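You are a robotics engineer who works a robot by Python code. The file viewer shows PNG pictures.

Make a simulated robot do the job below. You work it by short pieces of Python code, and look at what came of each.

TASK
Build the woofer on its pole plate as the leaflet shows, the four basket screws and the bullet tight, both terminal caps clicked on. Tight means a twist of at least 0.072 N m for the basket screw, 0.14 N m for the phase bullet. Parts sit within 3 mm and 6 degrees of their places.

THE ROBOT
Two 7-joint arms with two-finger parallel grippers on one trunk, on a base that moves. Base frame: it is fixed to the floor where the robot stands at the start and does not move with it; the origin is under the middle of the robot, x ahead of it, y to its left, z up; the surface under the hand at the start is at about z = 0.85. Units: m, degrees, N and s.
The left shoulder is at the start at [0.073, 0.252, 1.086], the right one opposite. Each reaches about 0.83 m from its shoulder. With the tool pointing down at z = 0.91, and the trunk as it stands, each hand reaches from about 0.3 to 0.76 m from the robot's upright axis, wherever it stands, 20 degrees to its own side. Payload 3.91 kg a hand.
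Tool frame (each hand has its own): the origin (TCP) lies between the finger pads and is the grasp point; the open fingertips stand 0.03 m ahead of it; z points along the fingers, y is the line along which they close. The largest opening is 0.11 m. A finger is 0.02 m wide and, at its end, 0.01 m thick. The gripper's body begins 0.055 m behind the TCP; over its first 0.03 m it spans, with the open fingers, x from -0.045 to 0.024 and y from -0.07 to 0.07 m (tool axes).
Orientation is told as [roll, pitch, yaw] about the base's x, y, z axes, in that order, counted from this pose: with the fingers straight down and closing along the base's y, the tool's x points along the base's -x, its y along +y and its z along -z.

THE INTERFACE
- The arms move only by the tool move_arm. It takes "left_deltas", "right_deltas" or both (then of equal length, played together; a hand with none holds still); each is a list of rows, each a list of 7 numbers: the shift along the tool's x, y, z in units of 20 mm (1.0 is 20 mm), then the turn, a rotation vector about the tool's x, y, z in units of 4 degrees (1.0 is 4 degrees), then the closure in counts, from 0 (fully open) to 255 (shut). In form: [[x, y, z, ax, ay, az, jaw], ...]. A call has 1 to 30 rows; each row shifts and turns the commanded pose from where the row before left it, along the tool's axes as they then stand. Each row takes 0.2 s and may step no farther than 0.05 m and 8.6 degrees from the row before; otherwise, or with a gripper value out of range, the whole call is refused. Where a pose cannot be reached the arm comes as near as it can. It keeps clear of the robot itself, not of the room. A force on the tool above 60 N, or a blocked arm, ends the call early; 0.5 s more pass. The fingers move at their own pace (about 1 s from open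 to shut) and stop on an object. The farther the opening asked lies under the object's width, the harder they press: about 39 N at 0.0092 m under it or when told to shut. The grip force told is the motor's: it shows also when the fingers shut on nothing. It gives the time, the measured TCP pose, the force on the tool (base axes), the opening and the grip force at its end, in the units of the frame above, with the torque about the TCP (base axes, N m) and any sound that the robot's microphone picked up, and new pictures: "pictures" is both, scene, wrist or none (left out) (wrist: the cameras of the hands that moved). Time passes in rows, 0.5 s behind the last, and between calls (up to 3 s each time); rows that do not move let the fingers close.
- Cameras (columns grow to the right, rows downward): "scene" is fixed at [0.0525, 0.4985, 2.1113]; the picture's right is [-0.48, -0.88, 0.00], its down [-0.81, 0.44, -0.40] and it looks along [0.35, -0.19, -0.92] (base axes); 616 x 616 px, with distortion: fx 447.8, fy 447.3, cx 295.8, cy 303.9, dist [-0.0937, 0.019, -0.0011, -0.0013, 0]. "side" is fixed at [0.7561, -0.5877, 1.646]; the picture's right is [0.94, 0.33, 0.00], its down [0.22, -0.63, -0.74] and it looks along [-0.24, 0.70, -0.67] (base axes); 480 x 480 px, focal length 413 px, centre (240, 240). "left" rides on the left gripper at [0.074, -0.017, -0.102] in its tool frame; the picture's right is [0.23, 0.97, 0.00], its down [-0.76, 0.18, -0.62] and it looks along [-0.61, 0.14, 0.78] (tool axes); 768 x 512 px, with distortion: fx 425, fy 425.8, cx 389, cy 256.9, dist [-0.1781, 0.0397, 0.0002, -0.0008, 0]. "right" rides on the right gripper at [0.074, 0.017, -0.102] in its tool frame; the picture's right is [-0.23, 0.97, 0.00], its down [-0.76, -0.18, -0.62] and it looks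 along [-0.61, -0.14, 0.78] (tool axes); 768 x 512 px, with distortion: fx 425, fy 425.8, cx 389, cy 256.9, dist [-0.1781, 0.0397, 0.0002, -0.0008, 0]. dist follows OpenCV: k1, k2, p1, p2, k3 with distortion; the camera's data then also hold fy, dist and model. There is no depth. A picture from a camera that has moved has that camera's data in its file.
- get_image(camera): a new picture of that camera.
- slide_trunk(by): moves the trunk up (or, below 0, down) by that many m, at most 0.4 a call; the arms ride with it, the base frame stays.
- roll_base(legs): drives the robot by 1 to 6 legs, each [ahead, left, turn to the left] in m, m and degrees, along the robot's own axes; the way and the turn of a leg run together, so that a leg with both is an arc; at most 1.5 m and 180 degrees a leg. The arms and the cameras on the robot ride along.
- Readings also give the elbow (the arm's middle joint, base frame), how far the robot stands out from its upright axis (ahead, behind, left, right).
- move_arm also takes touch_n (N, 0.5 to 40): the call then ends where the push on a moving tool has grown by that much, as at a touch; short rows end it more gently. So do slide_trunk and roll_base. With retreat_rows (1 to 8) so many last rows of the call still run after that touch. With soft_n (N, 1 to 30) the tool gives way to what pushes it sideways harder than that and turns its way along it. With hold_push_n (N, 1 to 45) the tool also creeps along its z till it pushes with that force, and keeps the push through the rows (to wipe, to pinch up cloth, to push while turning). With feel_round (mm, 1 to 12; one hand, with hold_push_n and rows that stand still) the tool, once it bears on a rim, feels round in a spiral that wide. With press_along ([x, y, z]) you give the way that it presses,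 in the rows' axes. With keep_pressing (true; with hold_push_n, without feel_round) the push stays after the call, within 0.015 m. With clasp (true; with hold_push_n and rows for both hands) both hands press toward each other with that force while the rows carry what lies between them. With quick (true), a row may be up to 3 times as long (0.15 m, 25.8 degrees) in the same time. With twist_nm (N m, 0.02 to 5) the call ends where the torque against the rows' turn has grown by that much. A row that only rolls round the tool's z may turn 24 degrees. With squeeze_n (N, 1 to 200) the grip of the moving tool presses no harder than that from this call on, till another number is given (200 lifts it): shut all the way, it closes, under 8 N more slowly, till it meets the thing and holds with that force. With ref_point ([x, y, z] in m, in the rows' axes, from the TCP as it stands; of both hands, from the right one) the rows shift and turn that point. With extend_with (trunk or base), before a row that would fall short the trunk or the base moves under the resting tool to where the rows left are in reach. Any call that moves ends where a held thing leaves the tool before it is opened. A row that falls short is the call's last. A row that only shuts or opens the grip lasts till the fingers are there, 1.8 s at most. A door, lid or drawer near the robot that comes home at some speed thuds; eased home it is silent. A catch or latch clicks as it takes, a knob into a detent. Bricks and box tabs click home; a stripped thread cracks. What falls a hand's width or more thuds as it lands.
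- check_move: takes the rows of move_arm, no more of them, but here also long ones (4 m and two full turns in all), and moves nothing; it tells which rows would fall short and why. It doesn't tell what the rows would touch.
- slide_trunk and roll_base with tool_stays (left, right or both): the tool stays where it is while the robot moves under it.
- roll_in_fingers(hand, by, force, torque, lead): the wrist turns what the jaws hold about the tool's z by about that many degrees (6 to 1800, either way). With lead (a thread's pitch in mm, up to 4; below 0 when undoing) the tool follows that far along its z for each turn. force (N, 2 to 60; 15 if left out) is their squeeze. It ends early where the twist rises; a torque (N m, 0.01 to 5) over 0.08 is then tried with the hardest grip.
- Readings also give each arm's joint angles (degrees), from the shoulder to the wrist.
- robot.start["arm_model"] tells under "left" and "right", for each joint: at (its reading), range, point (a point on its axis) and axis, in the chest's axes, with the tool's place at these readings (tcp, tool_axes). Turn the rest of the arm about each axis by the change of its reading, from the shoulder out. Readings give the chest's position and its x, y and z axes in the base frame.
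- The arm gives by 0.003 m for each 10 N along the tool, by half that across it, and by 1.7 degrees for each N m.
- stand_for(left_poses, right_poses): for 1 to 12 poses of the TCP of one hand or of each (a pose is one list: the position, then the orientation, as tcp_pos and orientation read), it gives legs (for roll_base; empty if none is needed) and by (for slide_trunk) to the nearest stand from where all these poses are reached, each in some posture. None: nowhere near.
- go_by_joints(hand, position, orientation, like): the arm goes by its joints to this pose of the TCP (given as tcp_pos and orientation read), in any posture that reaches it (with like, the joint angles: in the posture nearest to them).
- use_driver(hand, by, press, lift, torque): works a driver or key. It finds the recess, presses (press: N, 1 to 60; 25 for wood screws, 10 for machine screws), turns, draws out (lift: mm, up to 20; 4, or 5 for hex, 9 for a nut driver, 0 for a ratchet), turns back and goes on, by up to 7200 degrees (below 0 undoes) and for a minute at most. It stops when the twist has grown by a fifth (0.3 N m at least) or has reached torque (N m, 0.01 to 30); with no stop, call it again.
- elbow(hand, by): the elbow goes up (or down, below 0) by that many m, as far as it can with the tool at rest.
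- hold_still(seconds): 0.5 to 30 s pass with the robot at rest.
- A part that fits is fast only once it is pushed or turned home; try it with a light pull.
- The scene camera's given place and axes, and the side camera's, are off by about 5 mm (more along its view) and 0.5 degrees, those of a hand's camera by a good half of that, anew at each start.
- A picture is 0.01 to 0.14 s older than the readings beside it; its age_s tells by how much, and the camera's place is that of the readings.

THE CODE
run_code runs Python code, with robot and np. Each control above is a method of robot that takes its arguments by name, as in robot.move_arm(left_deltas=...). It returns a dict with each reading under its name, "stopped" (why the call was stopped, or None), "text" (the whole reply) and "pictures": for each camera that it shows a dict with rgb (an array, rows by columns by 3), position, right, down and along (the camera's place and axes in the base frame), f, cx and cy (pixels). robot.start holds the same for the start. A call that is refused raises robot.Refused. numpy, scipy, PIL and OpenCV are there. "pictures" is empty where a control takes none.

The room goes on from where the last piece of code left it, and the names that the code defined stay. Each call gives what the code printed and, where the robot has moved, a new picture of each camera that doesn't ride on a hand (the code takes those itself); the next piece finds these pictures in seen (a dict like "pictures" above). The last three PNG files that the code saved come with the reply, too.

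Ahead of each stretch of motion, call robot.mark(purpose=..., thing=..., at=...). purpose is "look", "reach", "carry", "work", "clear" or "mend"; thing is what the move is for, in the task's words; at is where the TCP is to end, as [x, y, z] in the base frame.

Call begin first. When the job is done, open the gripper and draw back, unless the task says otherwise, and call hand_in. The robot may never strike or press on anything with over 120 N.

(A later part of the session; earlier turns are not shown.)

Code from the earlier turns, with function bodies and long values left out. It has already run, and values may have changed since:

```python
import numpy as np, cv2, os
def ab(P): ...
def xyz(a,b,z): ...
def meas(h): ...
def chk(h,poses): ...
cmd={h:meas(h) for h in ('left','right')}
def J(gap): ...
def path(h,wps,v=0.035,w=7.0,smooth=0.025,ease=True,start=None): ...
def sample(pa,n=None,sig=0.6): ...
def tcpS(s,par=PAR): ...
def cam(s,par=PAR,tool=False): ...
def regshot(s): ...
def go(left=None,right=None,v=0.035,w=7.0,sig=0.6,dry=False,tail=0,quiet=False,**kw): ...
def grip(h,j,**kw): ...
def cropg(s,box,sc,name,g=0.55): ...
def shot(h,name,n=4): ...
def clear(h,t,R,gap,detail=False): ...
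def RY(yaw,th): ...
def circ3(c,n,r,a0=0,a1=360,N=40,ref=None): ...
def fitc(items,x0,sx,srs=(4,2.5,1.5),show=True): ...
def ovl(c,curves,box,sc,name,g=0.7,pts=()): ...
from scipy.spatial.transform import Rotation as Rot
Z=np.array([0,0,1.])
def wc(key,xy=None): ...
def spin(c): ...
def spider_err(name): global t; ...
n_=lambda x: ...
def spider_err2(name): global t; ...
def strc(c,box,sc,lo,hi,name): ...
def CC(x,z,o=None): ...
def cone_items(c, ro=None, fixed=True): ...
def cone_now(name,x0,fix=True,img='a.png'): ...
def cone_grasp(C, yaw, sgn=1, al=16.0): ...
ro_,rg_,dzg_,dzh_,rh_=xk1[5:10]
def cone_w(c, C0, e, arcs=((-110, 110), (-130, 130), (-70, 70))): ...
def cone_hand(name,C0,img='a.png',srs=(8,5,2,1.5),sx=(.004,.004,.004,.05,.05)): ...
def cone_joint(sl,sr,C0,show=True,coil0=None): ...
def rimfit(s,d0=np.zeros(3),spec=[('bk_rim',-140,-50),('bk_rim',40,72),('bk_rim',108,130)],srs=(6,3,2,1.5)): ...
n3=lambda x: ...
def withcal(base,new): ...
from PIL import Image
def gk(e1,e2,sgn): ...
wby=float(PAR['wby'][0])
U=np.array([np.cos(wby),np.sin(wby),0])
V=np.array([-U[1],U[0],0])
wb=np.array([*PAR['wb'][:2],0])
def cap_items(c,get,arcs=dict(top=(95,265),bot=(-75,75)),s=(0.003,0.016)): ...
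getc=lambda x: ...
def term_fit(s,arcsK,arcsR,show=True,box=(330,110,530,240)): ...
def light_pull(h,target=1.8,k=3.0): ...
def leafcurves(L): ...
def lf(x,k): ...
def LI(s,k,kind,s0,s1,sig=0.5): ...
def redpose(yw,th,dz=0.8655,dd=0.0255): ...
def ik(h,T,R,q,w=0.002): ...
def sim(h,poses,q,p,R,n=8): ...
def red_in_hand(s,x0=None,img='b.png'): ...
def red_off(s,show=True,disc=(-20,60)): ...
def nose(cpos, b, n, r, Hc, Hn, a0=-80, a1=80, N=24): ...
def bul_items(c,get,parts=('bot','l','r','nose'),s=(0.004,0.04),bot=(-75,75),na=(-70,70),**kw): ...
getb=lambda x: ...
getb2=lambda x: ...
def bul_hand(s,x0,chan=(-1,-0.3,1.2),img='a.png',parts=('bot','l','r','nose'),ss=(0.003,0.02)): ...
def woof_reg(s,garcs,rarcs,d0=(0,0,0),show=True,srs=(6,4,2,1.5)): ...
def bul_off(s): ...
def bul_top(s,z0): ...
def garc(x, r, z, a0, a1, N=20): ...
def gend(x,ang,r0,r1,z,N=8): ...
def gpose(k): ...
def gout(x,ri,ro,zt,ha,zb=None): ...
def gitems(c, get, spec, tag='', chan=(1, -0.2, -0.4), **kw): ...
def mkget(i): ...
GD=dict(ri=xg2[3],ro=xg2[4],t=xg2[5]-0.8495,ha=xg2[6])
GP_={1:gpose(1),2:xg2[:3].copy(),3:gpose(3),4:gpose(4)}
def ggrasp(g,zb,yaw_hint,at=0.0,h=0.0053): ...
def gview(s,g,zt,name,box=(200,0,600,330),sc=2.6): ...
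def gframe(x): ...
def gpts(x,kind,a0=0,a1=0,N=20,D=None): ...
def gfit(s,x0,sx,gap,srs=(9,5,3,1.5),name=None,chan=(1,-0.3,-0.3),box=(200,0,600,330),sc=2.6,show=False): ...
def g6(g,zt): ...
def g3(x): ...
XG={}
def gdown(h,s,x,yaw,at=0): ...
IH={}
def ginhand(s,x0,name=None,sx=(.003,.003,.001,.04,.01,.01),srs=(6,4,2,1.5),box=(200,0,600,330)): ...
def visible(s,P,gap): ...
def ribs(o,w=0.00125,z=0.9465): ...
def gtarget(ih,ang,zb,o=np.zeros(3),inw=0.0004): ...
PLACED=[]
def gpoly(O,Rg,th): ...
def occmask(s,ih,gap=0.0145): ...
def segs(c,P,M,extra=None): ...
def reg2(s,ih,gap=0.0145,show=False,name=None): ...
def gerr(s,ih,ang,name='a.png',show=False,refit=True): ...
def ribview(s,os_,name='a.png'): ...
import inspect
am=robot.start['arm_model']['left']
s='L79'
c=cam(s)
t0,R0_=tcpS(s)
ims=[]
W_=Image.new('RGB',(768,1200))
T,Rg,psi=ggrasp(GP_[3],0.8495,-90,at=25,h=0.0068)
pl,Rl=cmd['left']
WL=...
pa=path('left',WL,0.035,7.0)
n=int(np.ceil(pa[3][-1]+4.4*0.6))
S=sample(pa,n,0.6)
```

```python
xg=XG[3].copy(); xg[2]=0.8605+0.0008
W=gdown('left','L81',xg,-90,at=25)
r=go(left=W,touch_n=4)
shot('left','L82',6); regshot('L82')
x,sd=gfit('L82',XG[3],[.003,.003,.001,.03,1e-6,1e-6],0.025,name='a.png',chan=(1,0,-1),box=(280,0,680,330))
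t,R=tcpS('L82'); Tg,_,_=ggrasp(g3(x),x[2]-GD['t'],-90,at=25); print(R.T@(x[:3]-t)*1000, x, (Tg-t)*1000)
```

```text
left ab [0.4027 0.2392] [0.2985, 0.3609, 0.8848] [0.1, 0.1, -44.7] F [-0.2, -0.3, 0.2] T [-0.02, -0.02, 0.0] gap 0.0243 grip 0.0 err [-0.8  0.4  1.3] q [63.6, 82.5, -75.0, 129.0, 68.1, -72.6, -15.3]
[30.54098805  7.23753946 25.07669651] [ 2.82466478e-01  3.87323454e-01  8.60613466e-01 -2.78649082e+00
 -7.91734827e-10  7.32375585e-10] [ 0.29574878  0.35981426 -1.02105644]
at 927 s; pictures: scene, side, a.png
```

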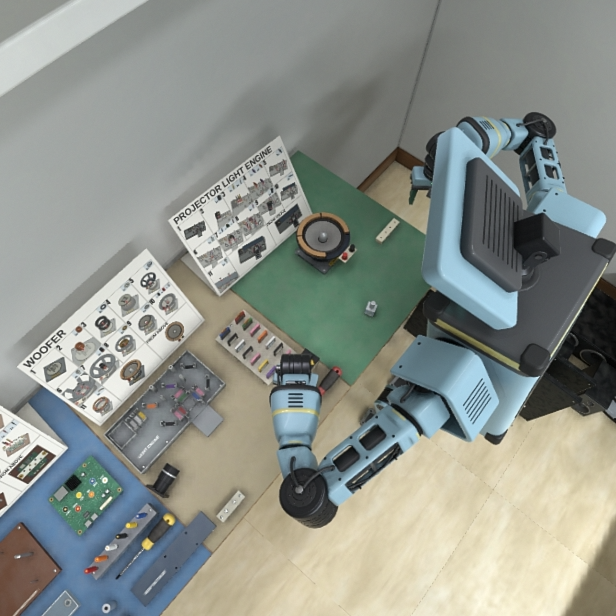

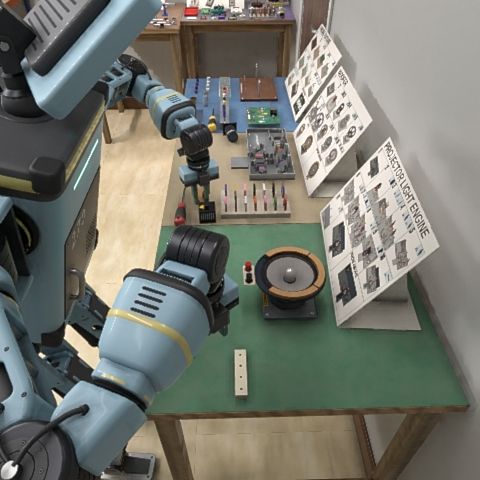

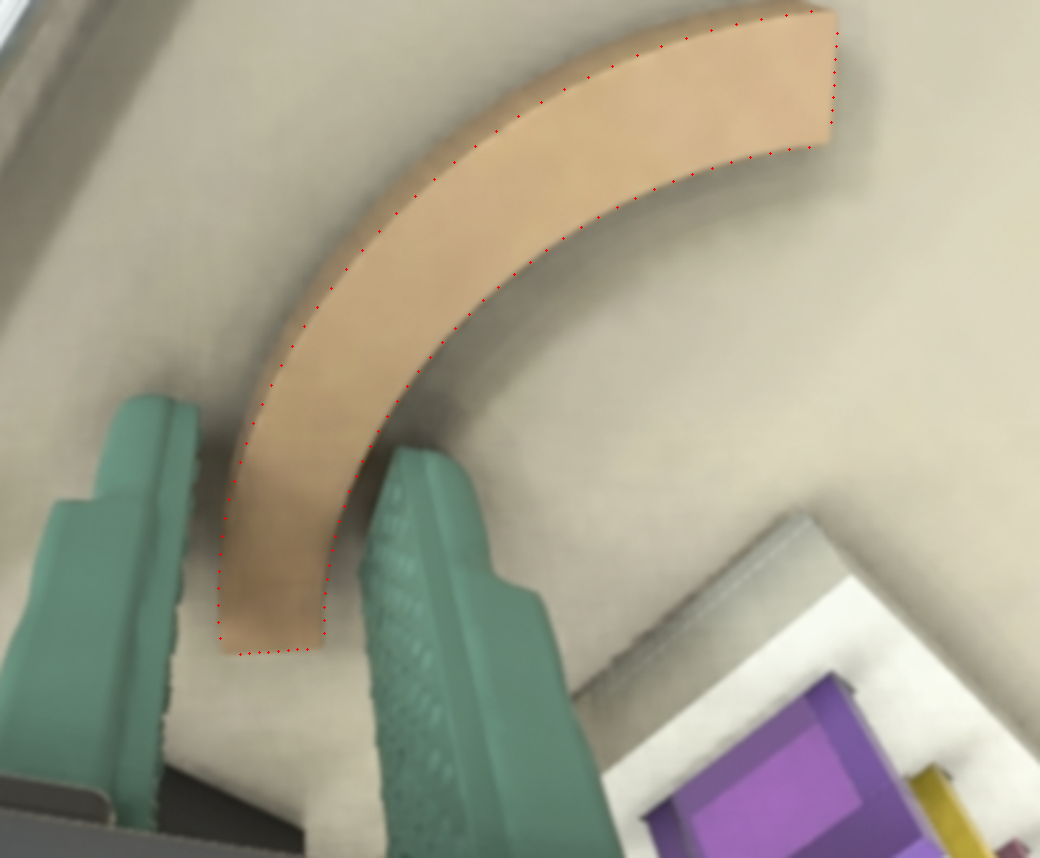

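```python
grip('left',255,squeeze_n=16)
shot('left','L83',6); regshot('L83')
IH[3]=ginhand('L83',x,'a.png',sx=(.003,.003,.001,.04,1e-6,1e-6),box=(280,0,680,330))
T3,R3=gtarget(IH[3],180,0.956)
robot.mark(purpose='carry',thing='gasket segment (near slot)',at=list(map(float,T3-Z*0.013)))
pl,Rl=cmd['left']
r=go(left=[(pl+Z*0.012,Rl,None,0.007),(pl+Z*0.03,Rl,None,0.015)])
shot('left','L84',6); regshot('L84')
def xh(s,ih):
    t,R=tcpS(s); m,Rt=ih; Rg=R@Rt; rv_=Rot.from_matrix(Rg@Rot.from_rotvec([0,0,-np.arctan2(Rg[1,0],Rg[0,0])]).as_matrix()).as_rotvec()
    return np.r_[t+R@m,np.arctan2(Rg[1,0],Rg[0,0]),rv_[:2]]
ih=ginhand('L84',xh('L84',IH[3]),'b.png',sx=(.002,.002,.001,.02,.02,.02),box=(280,0,680,330))
```

```text
left ab [0.4027 0.2392] [0.2985, 0.3609, 0.8848] [0.1, 0.1, -44.7] F [0.6, 0.5, 0.2] T [0.0, 0.0, 0.03] gap 0.0152 grip 15.1 err [-0.8  0.4  1.3] q [63.6, 82.5, -75.0, 129.0, 68.1, -72.6, -15.3]
L83 mid in tool [30.52  6.99 25.74] outward [ 4.324e-01 -9.017e-01  7.000e-04] normal [0.13 0.01] world tilt [-0.  0.]
left ab [0.4025 0.2417] [0.2975, 0.3632, 0.9144] [0.1, 0.1, -44.7] F [-0.9, 0.6, 0.1] T [-0.02, 0.0, -0.02] gap 0.0151 grip 14.4 err [-1.8  2.7  0.9] q [65.9, 84.5, -72.3, 131.5, 72.1, -76.0, -15.8]
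L84 mid in tool [30.57  6.87 26.09] outward [ 0.4282 -0.9013 -0.0653] normal [-3.07  2.68] world tilt [0.39 4.13]
at 930 s; pictures: scene, side, a.png, b.png
```

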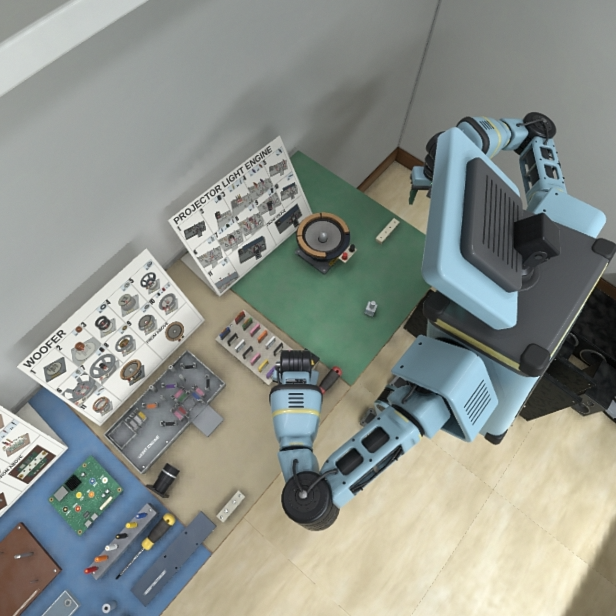

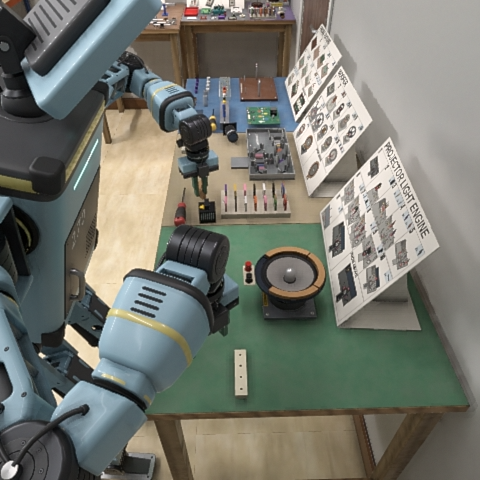

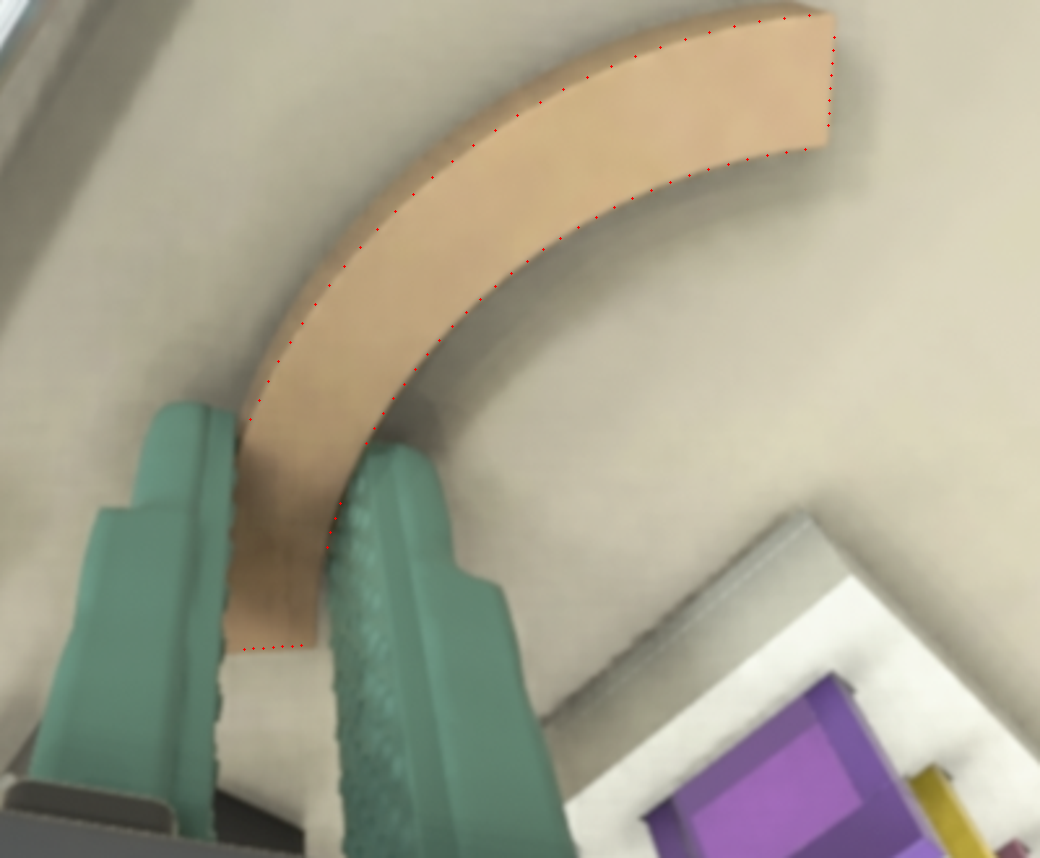

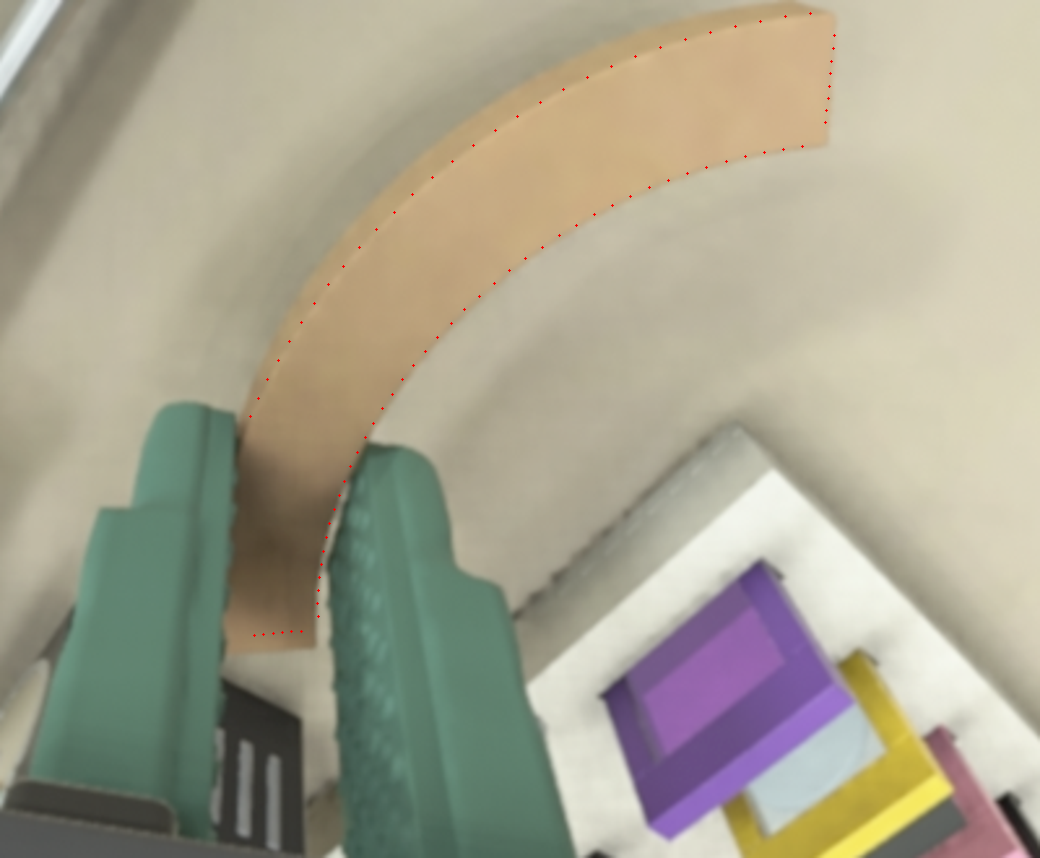

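```python
pl,Rl=cmd['left']
WL=[(pl+Z*0.055,Rl,None,0.03),(xyz(0.50,0.02,1.035),R3,None,0.035),(T3+Z*0.035,R3,None,0.03),(T3+Z*0.012,R3,None,0.012),(T3+Z*0.001,R3,None,0.006)]
print(ab(T3),T3)
if go(left=WL,dry=True):
    r=go(left=WL)
    shot('left','L85',6); regshot('L85')
    ih=ginhand('L85',xh('L85',IH[3]),'b.png',sx=(.001,.001,.0005,.01,.005,.005),srs=(3,2,1.5),box=(280,0,680,330))
    d,rot,zb=gerr('L85',IH[3],180,refit=False,show=True)
```

```text
[ 0.5731 -0.1881] [0.60294631 0.01607972 0.99278364]
23 rows: every row is in reach
left ab [ 0.5729 -0.1884] [0.6029, 0.0158, 0.9936] [-0.1, 0.3, -43.0] F [0.0, -0.6, -0.7] T [-0.02, 0.0, 0.02] gap 0.0151 grip 14.8 err [-0.  -0.3 -0.2] q [96.1, 2.6, -83.0, 78.1, 78.9, -94.6, 11.6]
L85 mid in tool [30.88  7.02 25.13] outward [ 0.4428 -0.8965 -0.0131] normal [1.14 1.4 ] world tilt [-1.6   0.44]
   cone 61 mean 0.00 sd 0.06
   cone 15 mean 0.00 sd 0.07
reg [-0.33 -0.98  0.76 -0.   -0.  ] | radial -1.36 tangential -0.73 mm, turn 0.22 deg, bottom z 0.9567, tilt [ 0.23 -0.11]
at 935 s; pictures: scene, side, b.png, a.png
```

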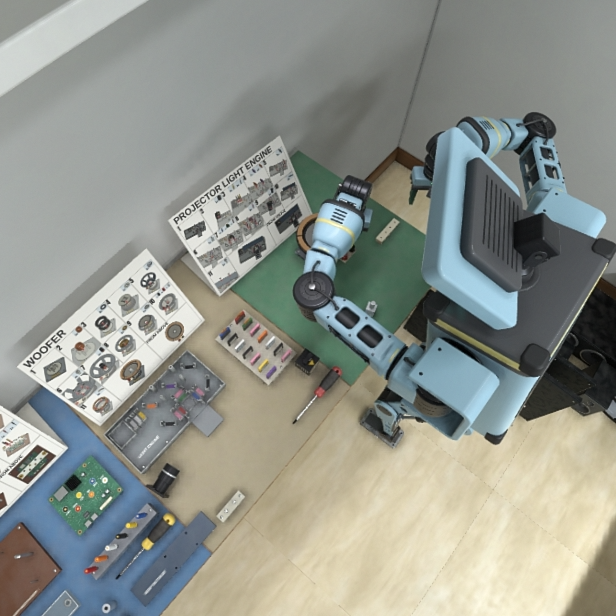

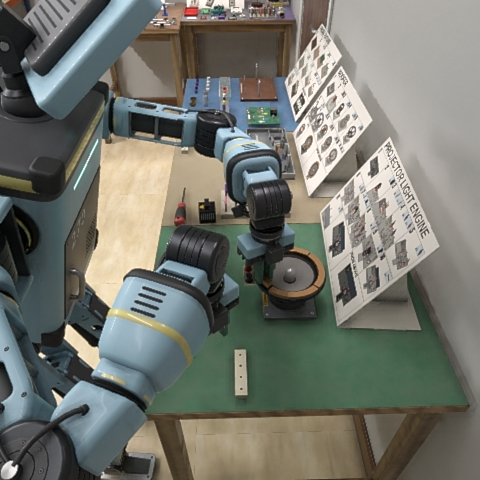

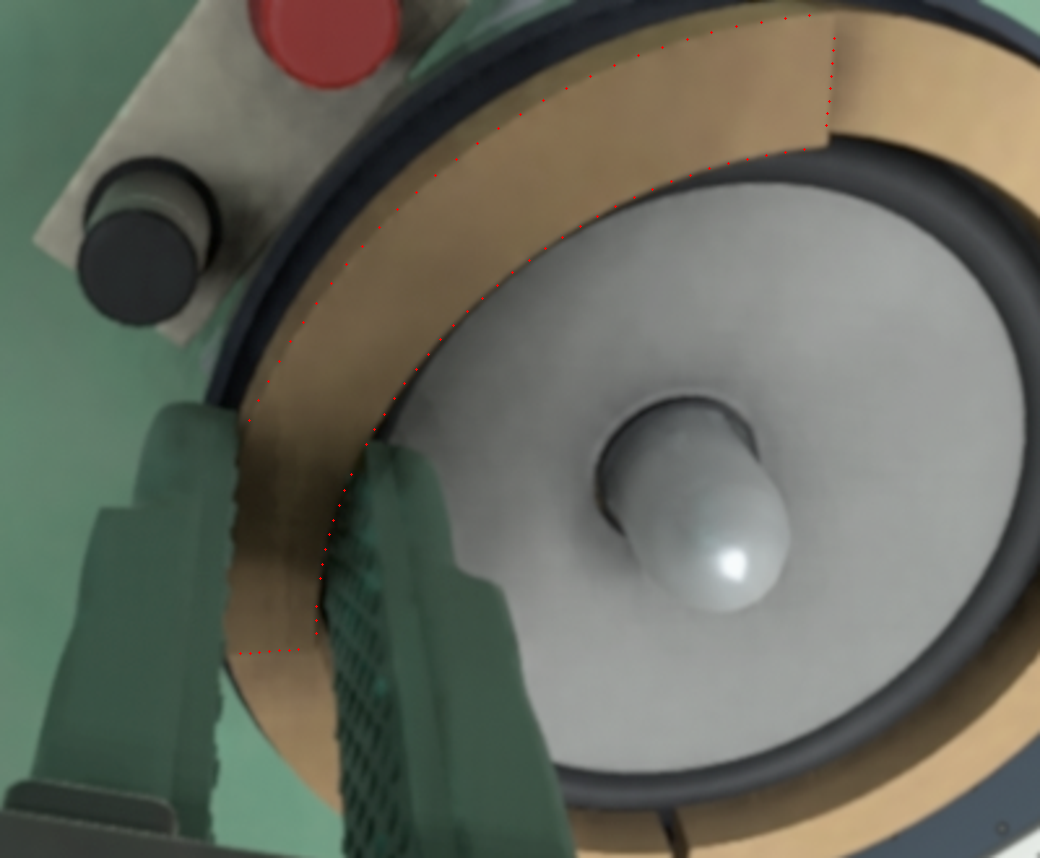

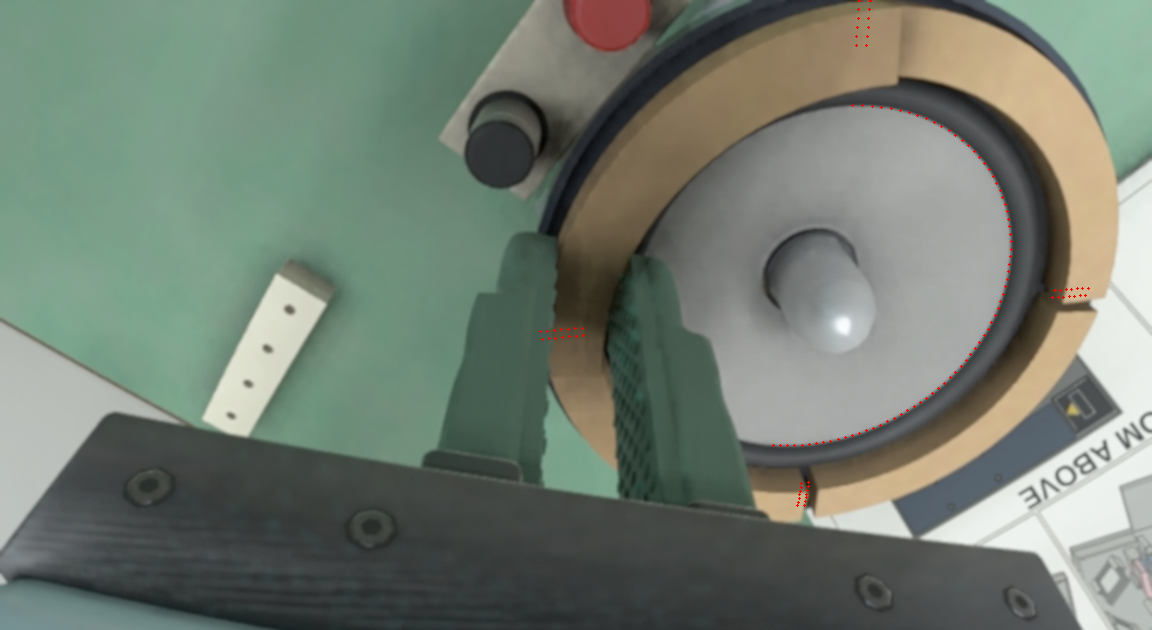

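```python
s='L85'; c=cam(s); o=reg2(s,IH[3])[:3]
C,r=wc('bk_rim'); print(C-wb,r)
cur=[circ3(C+o,Z,r,N=240),circ3(wb+o+Z*0.9465,Z,0.0806,N=240)]+[circ3(wb+o+U*-0.096+V*v+Z*0.962,Z,0.0065,N=40) for v in (-0.018,0.018)]
ovl(c,cur,(285,0,545,180),4.5,'a.png',g=0.45)
cropg(s,(285,0,545,180),4.5,'b.png',0.45)
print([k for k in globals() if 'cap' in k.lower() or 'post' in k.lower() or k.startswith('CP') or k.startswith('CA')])
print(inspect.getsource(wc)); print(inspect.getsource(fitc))
```

```text
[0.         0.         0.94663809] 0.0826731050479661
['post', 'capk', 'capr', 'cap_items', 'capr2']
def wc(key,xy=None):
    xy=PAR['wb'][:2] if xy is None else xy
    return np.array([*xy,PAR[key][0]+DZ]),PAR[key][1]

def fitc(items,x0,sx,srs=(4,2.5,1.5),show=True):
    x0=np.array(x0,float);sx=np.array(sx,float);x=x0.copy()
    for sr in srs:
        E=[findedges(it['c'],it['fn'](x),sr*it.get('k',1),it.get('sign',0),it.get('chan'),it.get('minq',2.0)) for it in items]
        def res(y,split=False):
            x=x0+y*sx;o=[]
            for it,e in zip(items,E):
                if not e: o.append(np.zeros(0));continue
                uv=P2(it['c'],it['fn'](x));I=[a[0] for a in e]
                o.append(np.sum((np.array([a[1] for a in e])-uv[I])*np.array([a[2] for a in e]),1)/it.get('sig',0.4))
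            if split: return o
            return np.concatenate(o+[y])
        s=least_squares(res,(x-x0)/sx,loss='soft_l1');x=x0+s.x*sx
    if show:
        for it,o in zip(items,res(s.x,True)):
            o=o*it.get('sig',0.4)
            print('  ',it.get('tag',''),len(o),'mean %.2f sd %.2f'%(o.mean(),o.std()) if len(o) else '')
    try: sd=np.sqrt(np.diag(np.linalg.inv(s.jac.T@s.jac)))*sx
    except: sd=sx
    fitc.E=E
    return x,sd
at 935 s; pictures: a.png, b.png
```

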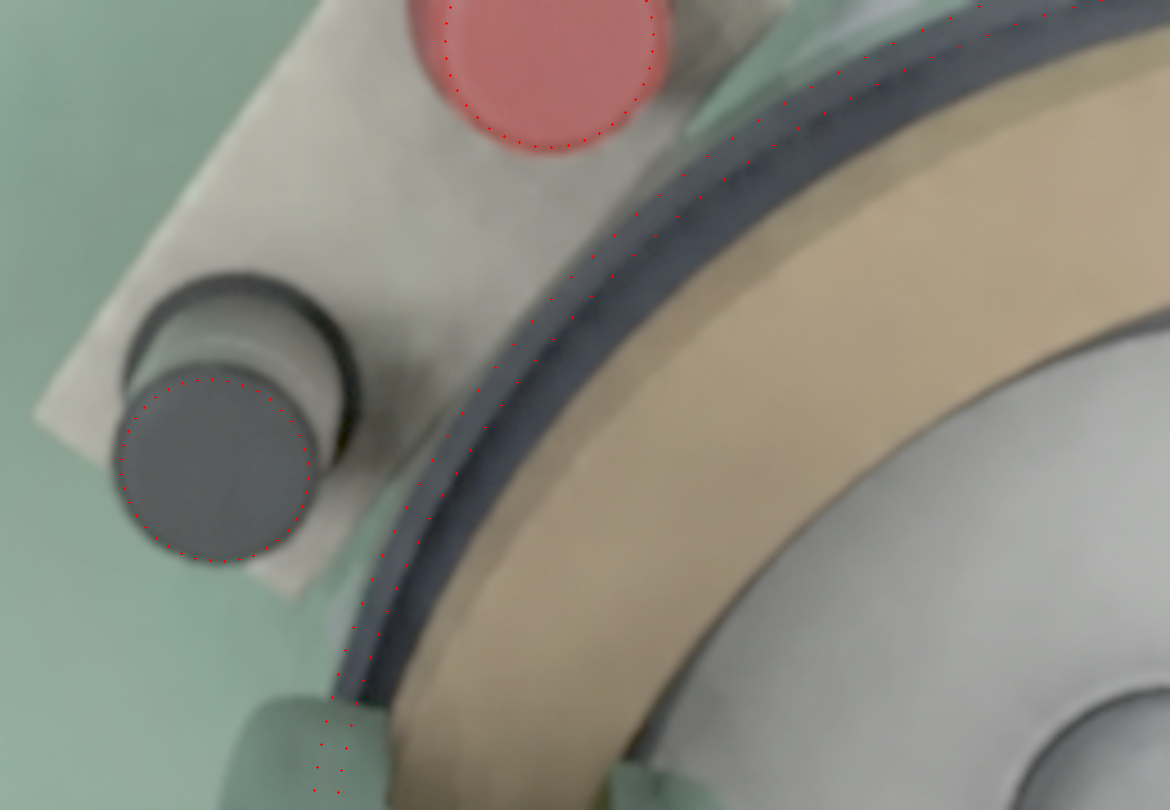

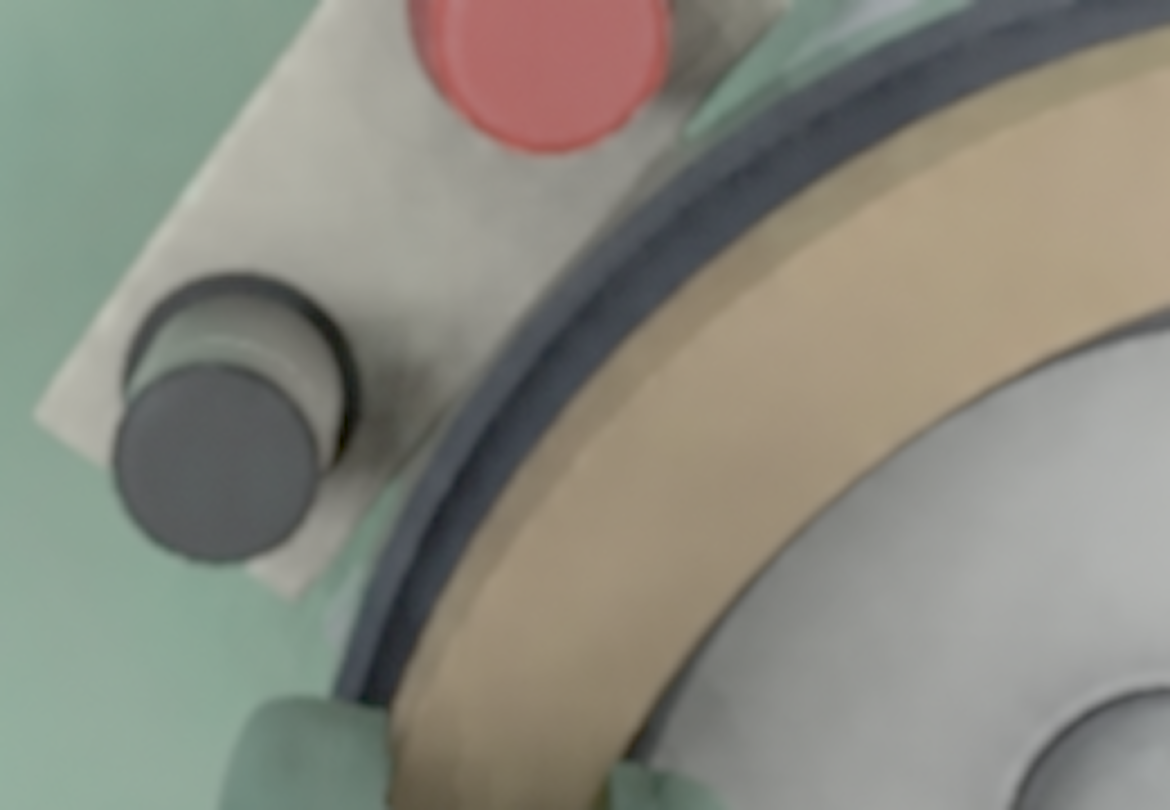

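```python
p0,R0=cmd['left']
print(d)
r=go(left=[(p0+d*0.8-Z*0.0015,R0,None,0.002),(p0+d*0.85-Z*(zb-0.9485),R0,None,0.003)],touch_n=2.5)
shot('left','L86',6); regshot('L86')
d,rot,zb=gerr('L86',IH[3],180,refit=False,show=True)
s='L86'; c=cam(s); o=reg2(s,IH[3])[:3]
cur=[circ3(C+o,Z,0.08267,N=240),circ3(wb+o+Z*0.9465,Z,0.0806,N=240)]+ribs(o)
ovl(c,cur,(330,0,640,270),3.6,'b.png',g=0.45)
```

```text
[-0.00072876 -0.00106734  0.        ]
left ab [ 0.5732 -0.1888] [0.6033, 0.0155, 0.9851] [0.0, 0.4, -43.1] F [-0.2, -0.5, 0.1] T [0.02, 0.01, -0.04] gap 0.0151 grip 14.5 err [ 1.   0.3 -0.5] q [95.3, 2.3, -83.4, 77.7, 78.2, -93.9, 11.4]
   cone 68 mean -0.01 sd 0.10
   cone 6 mean 0.06 sd 0.09
   cone 15 mean 0.02 sd 0.05
reg [-0.21 -0.46  0.73 -0.   -0.  ] | radial -0.88 tangential 0.44 mm, turn 0.17 deg, bottom z 0.9484, tilt [ 0.24 -0.2 ]
at 936 s; pictures: scene, side, a.png, b.png
```

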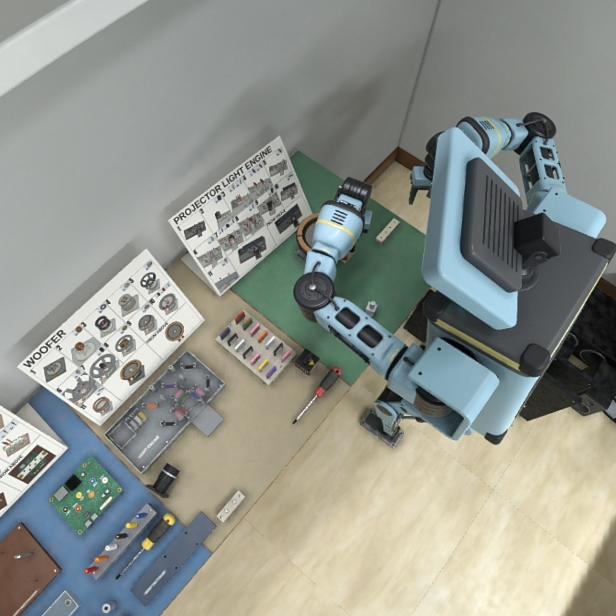

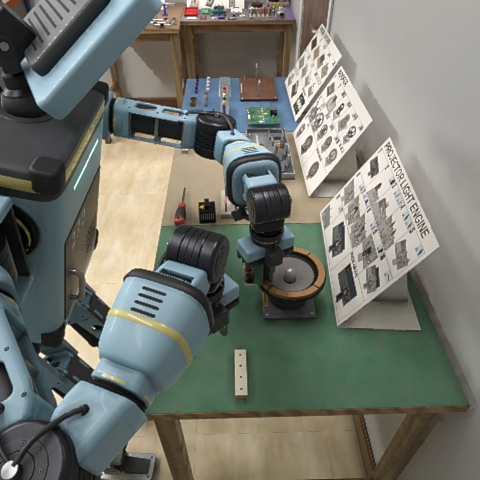

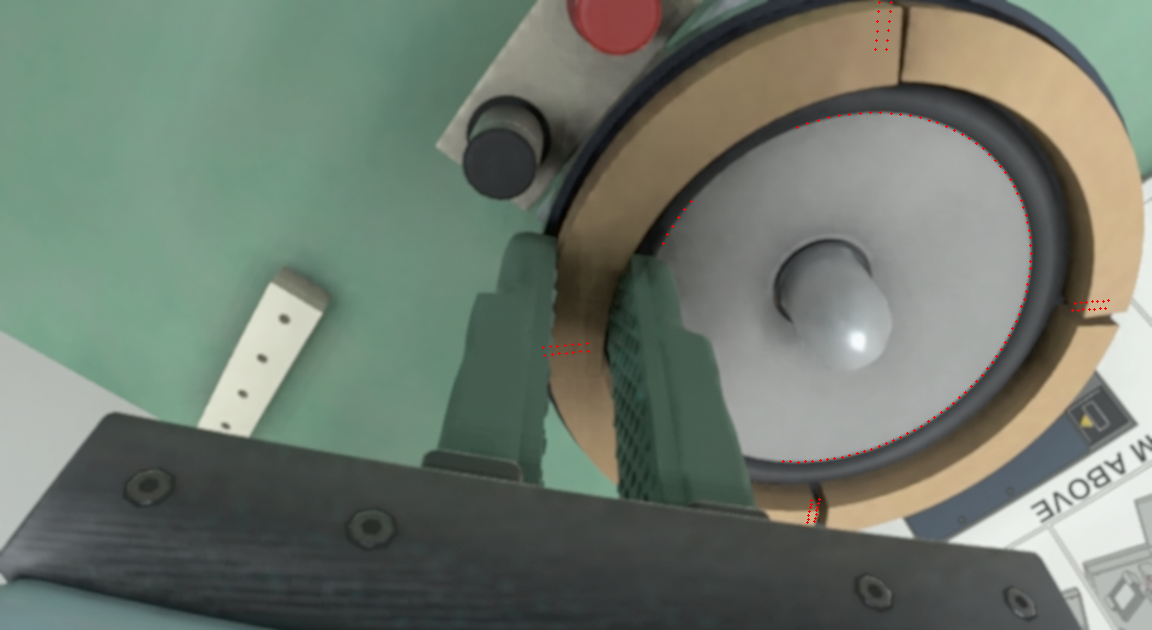

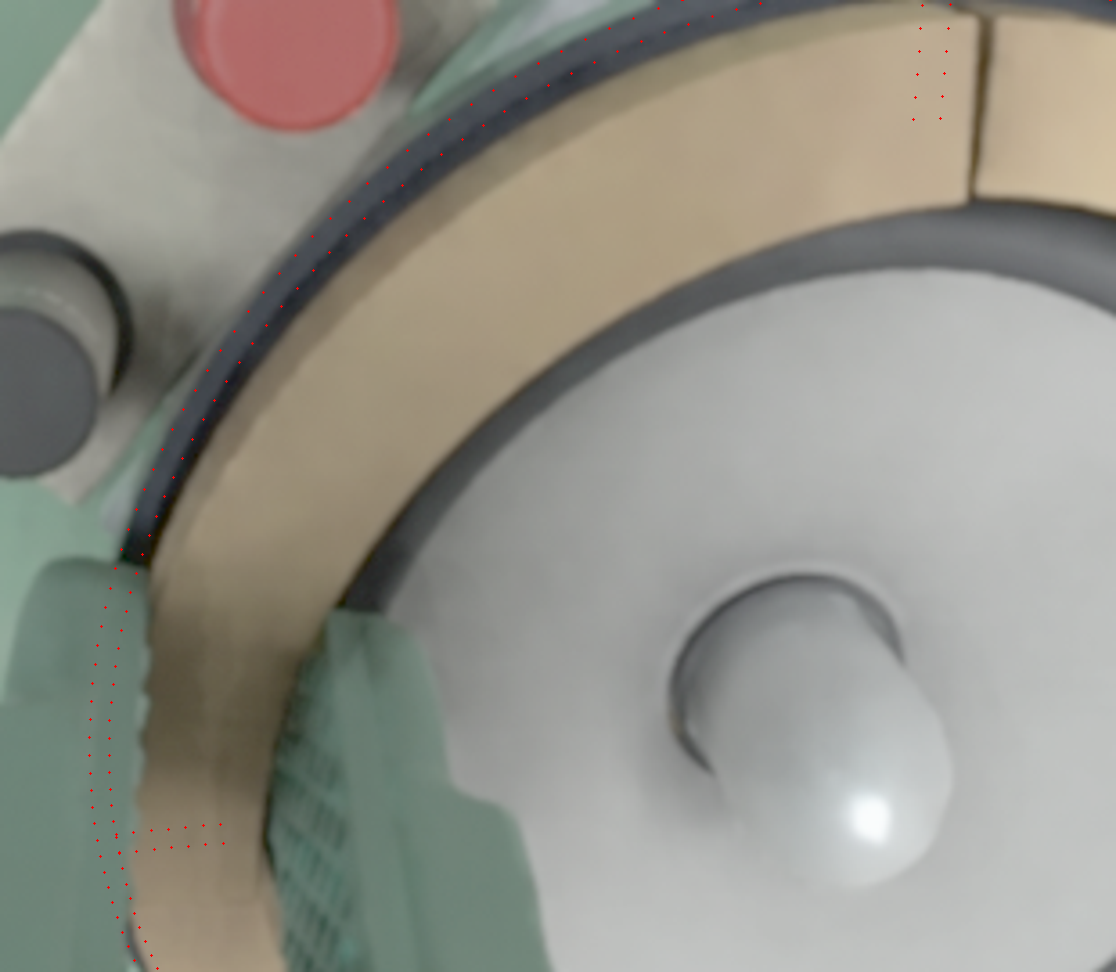

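```python
p0,R0=cmd['left']
print(d)
r=go(left=[(p0+d*1.1-Z*0.0006,R0,None,0.001),(p0+d*1.1-Z*(zb-0.9427+0.0003),R0,None,0.0015)],touch_n=2.0)
shot('left','L87',6); regshot('L87')
ih=ginhand('L87',xh('L87',IH[3]),'b.png',sx=(.001,.001,.0005,.01,.01,.01),srs=(3,2,1.5),box=(280,0,680,330))
d,rot,zb=gerr('L87',IH[3],180,refit=False,show=True)
cropg('L87',(330,0,640,270),3.6,'c.png',0.45)
```

```text
[-0.0006971   0.00020288  0.        ]
STOPPED: stopped in row 7 (left hand): the force on the tool changed by as much as was asked; the commanded pose now lies on the row's line, as far along as the tool got 
TEXT: ["stopped in row 7 (left hand): the force on the tool changed by as much as was asked; the commanded pose now lies on the row's line, as far along as the tool got"]
left ab [ 0.5723 -0.187 ] [0.6018, 0.0169, 0.9816] [-0.1, 0.3, -43.2] F [0.2, -0.5, 0.1] T [-0.01, 0.0, -0.07] gap 0.0151 grip 14.7 err [0. 0. 0.] q [94.9, 2.8, -83.6, 78.3, 77.9, -93.7, 11.5]
L87 mid in tool [30.76  6.81 24.56] outward [ 0.4361 -0.8998 -0.0094] normal [0.64 0.91] world tilt [-0.92  0.47]
   cone 66 mean -0.02 sd 0.10
   cone 14 mean 0.08 sd 0.11
reg [-0.25 -0.12  0.15 -0.   -0.  ] | radial 0.08 tangential -1.74 mm, turn 0.07 deg, bottom z 0.9451, tilt [ 0.24 -0.09]
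at 938 s; pictures: scene, side, b.png, a.png, c.png
```

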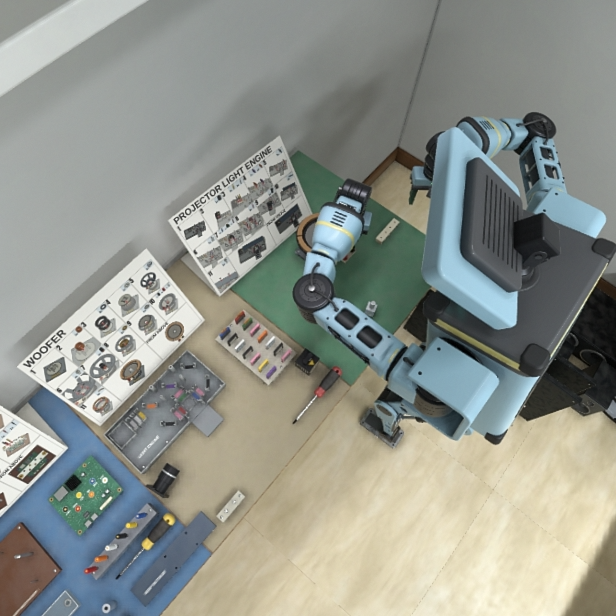

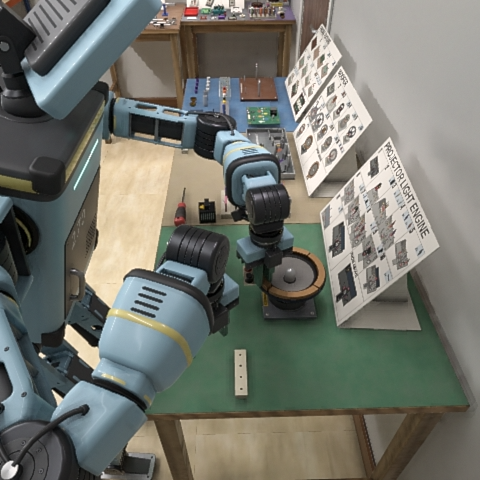

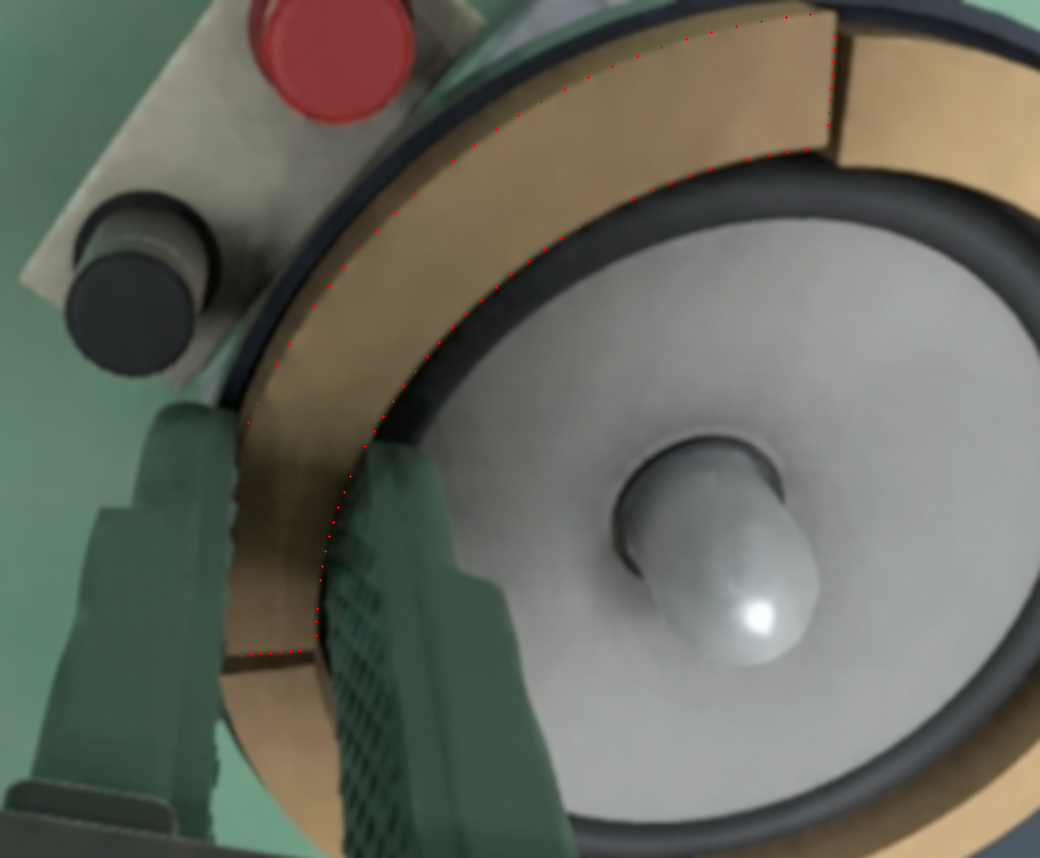

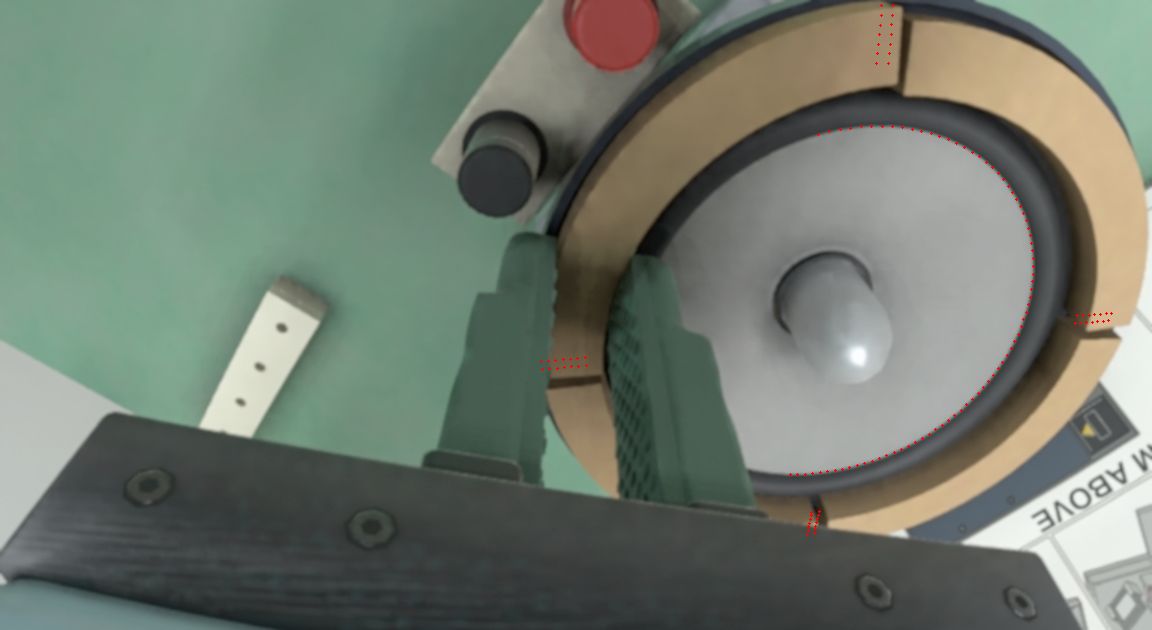

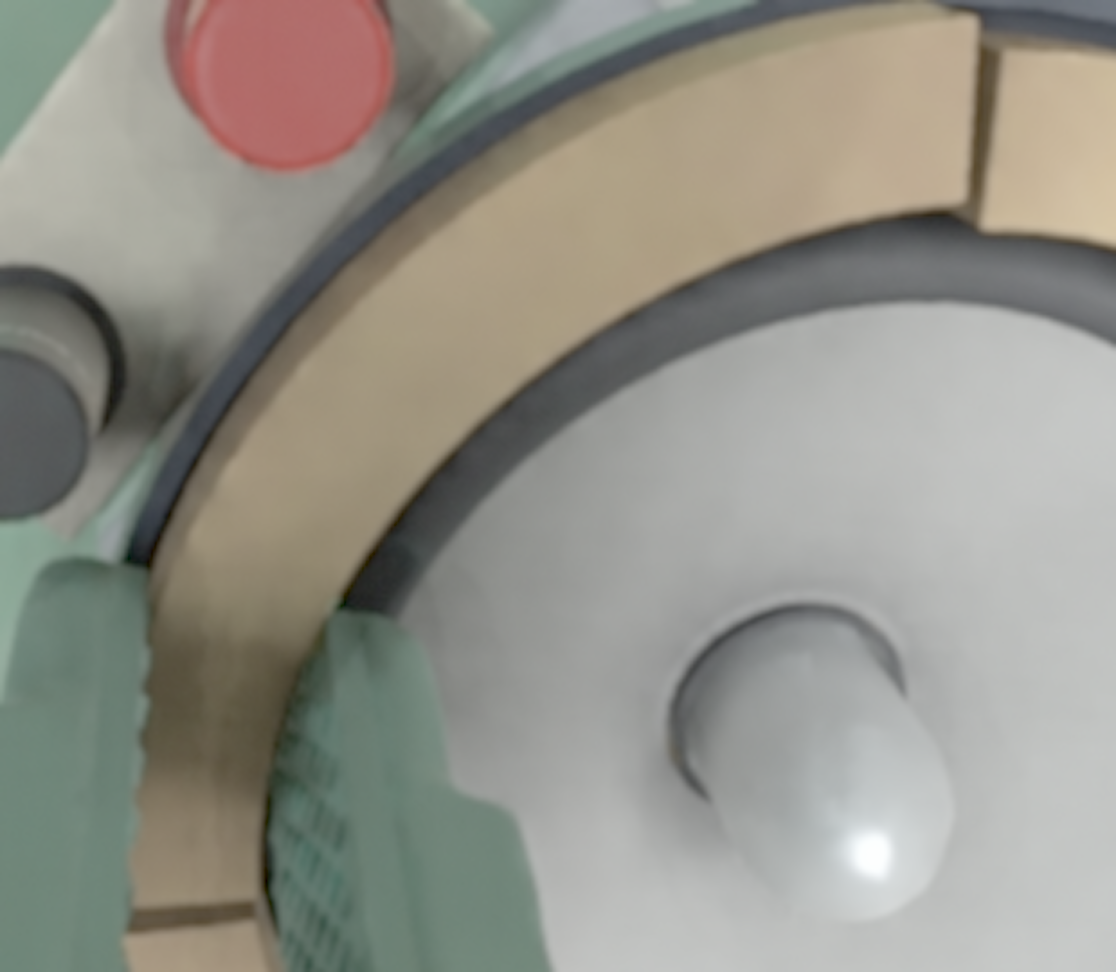

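```python
p0,R0=cmd['left']
print(d)
robot.mark(purpose='mend',thing='gasket segment (near slot)',at=list(map(float,p0+d-Z*0.0024)))
r=go(left=[(p0+d*0.65+Z*0.0002,R0,None,0.0008)],touch_n=2.5)
shot('left','L88',6); regshot('L88')
ih=ginhand('L88',xh('L88',IH[3]),'b.png',sx=(.001,.001,.0005,.01,.01,.01),srs=(3,2,1.5),box=(280,0,680,330))
d,rot,zb=gerr('L88',IH[3],180,refit=False,show=True)
cropg('L88',(330,0,640,270),3.6,'c.png',0.45)
```

```text
[ 0.00098497 -0.00148833  0.        ]
left ab [ 0.573  -0.1877] [0.6027, 0.0164, 0.9814] [0.0, 0.3, -43.2] F [0.8, 0.3, -0.4] T [0.05, -0.04, -0.1] gap 0.0151 grip 15.0 err [ 0.3  0.5 -0.4] q [94.9, 2.7, -83.6, 78.3, 77.9, -93.7, 11.6]
L88 mid in tool [30.75  6.79 24.47] outward [ 0.4357 -0.9    -0.0121] normal [0.53 1.03] world tilt [-0.88  0.6 ]
   cone 66 mean -0.02 sd 0.12
   cone 15 mean 0.07 sd 0.10
reg [-0.08  0.05  0.21 -0.    0.  ] | radial 0.52 tangential -1.09 mm, turn 0.05 deg, bottom z 0.9450, tilt [ 0.2  -0.13]
at 939 s; pictures: scene, side, b.png, a.png, c.png
```

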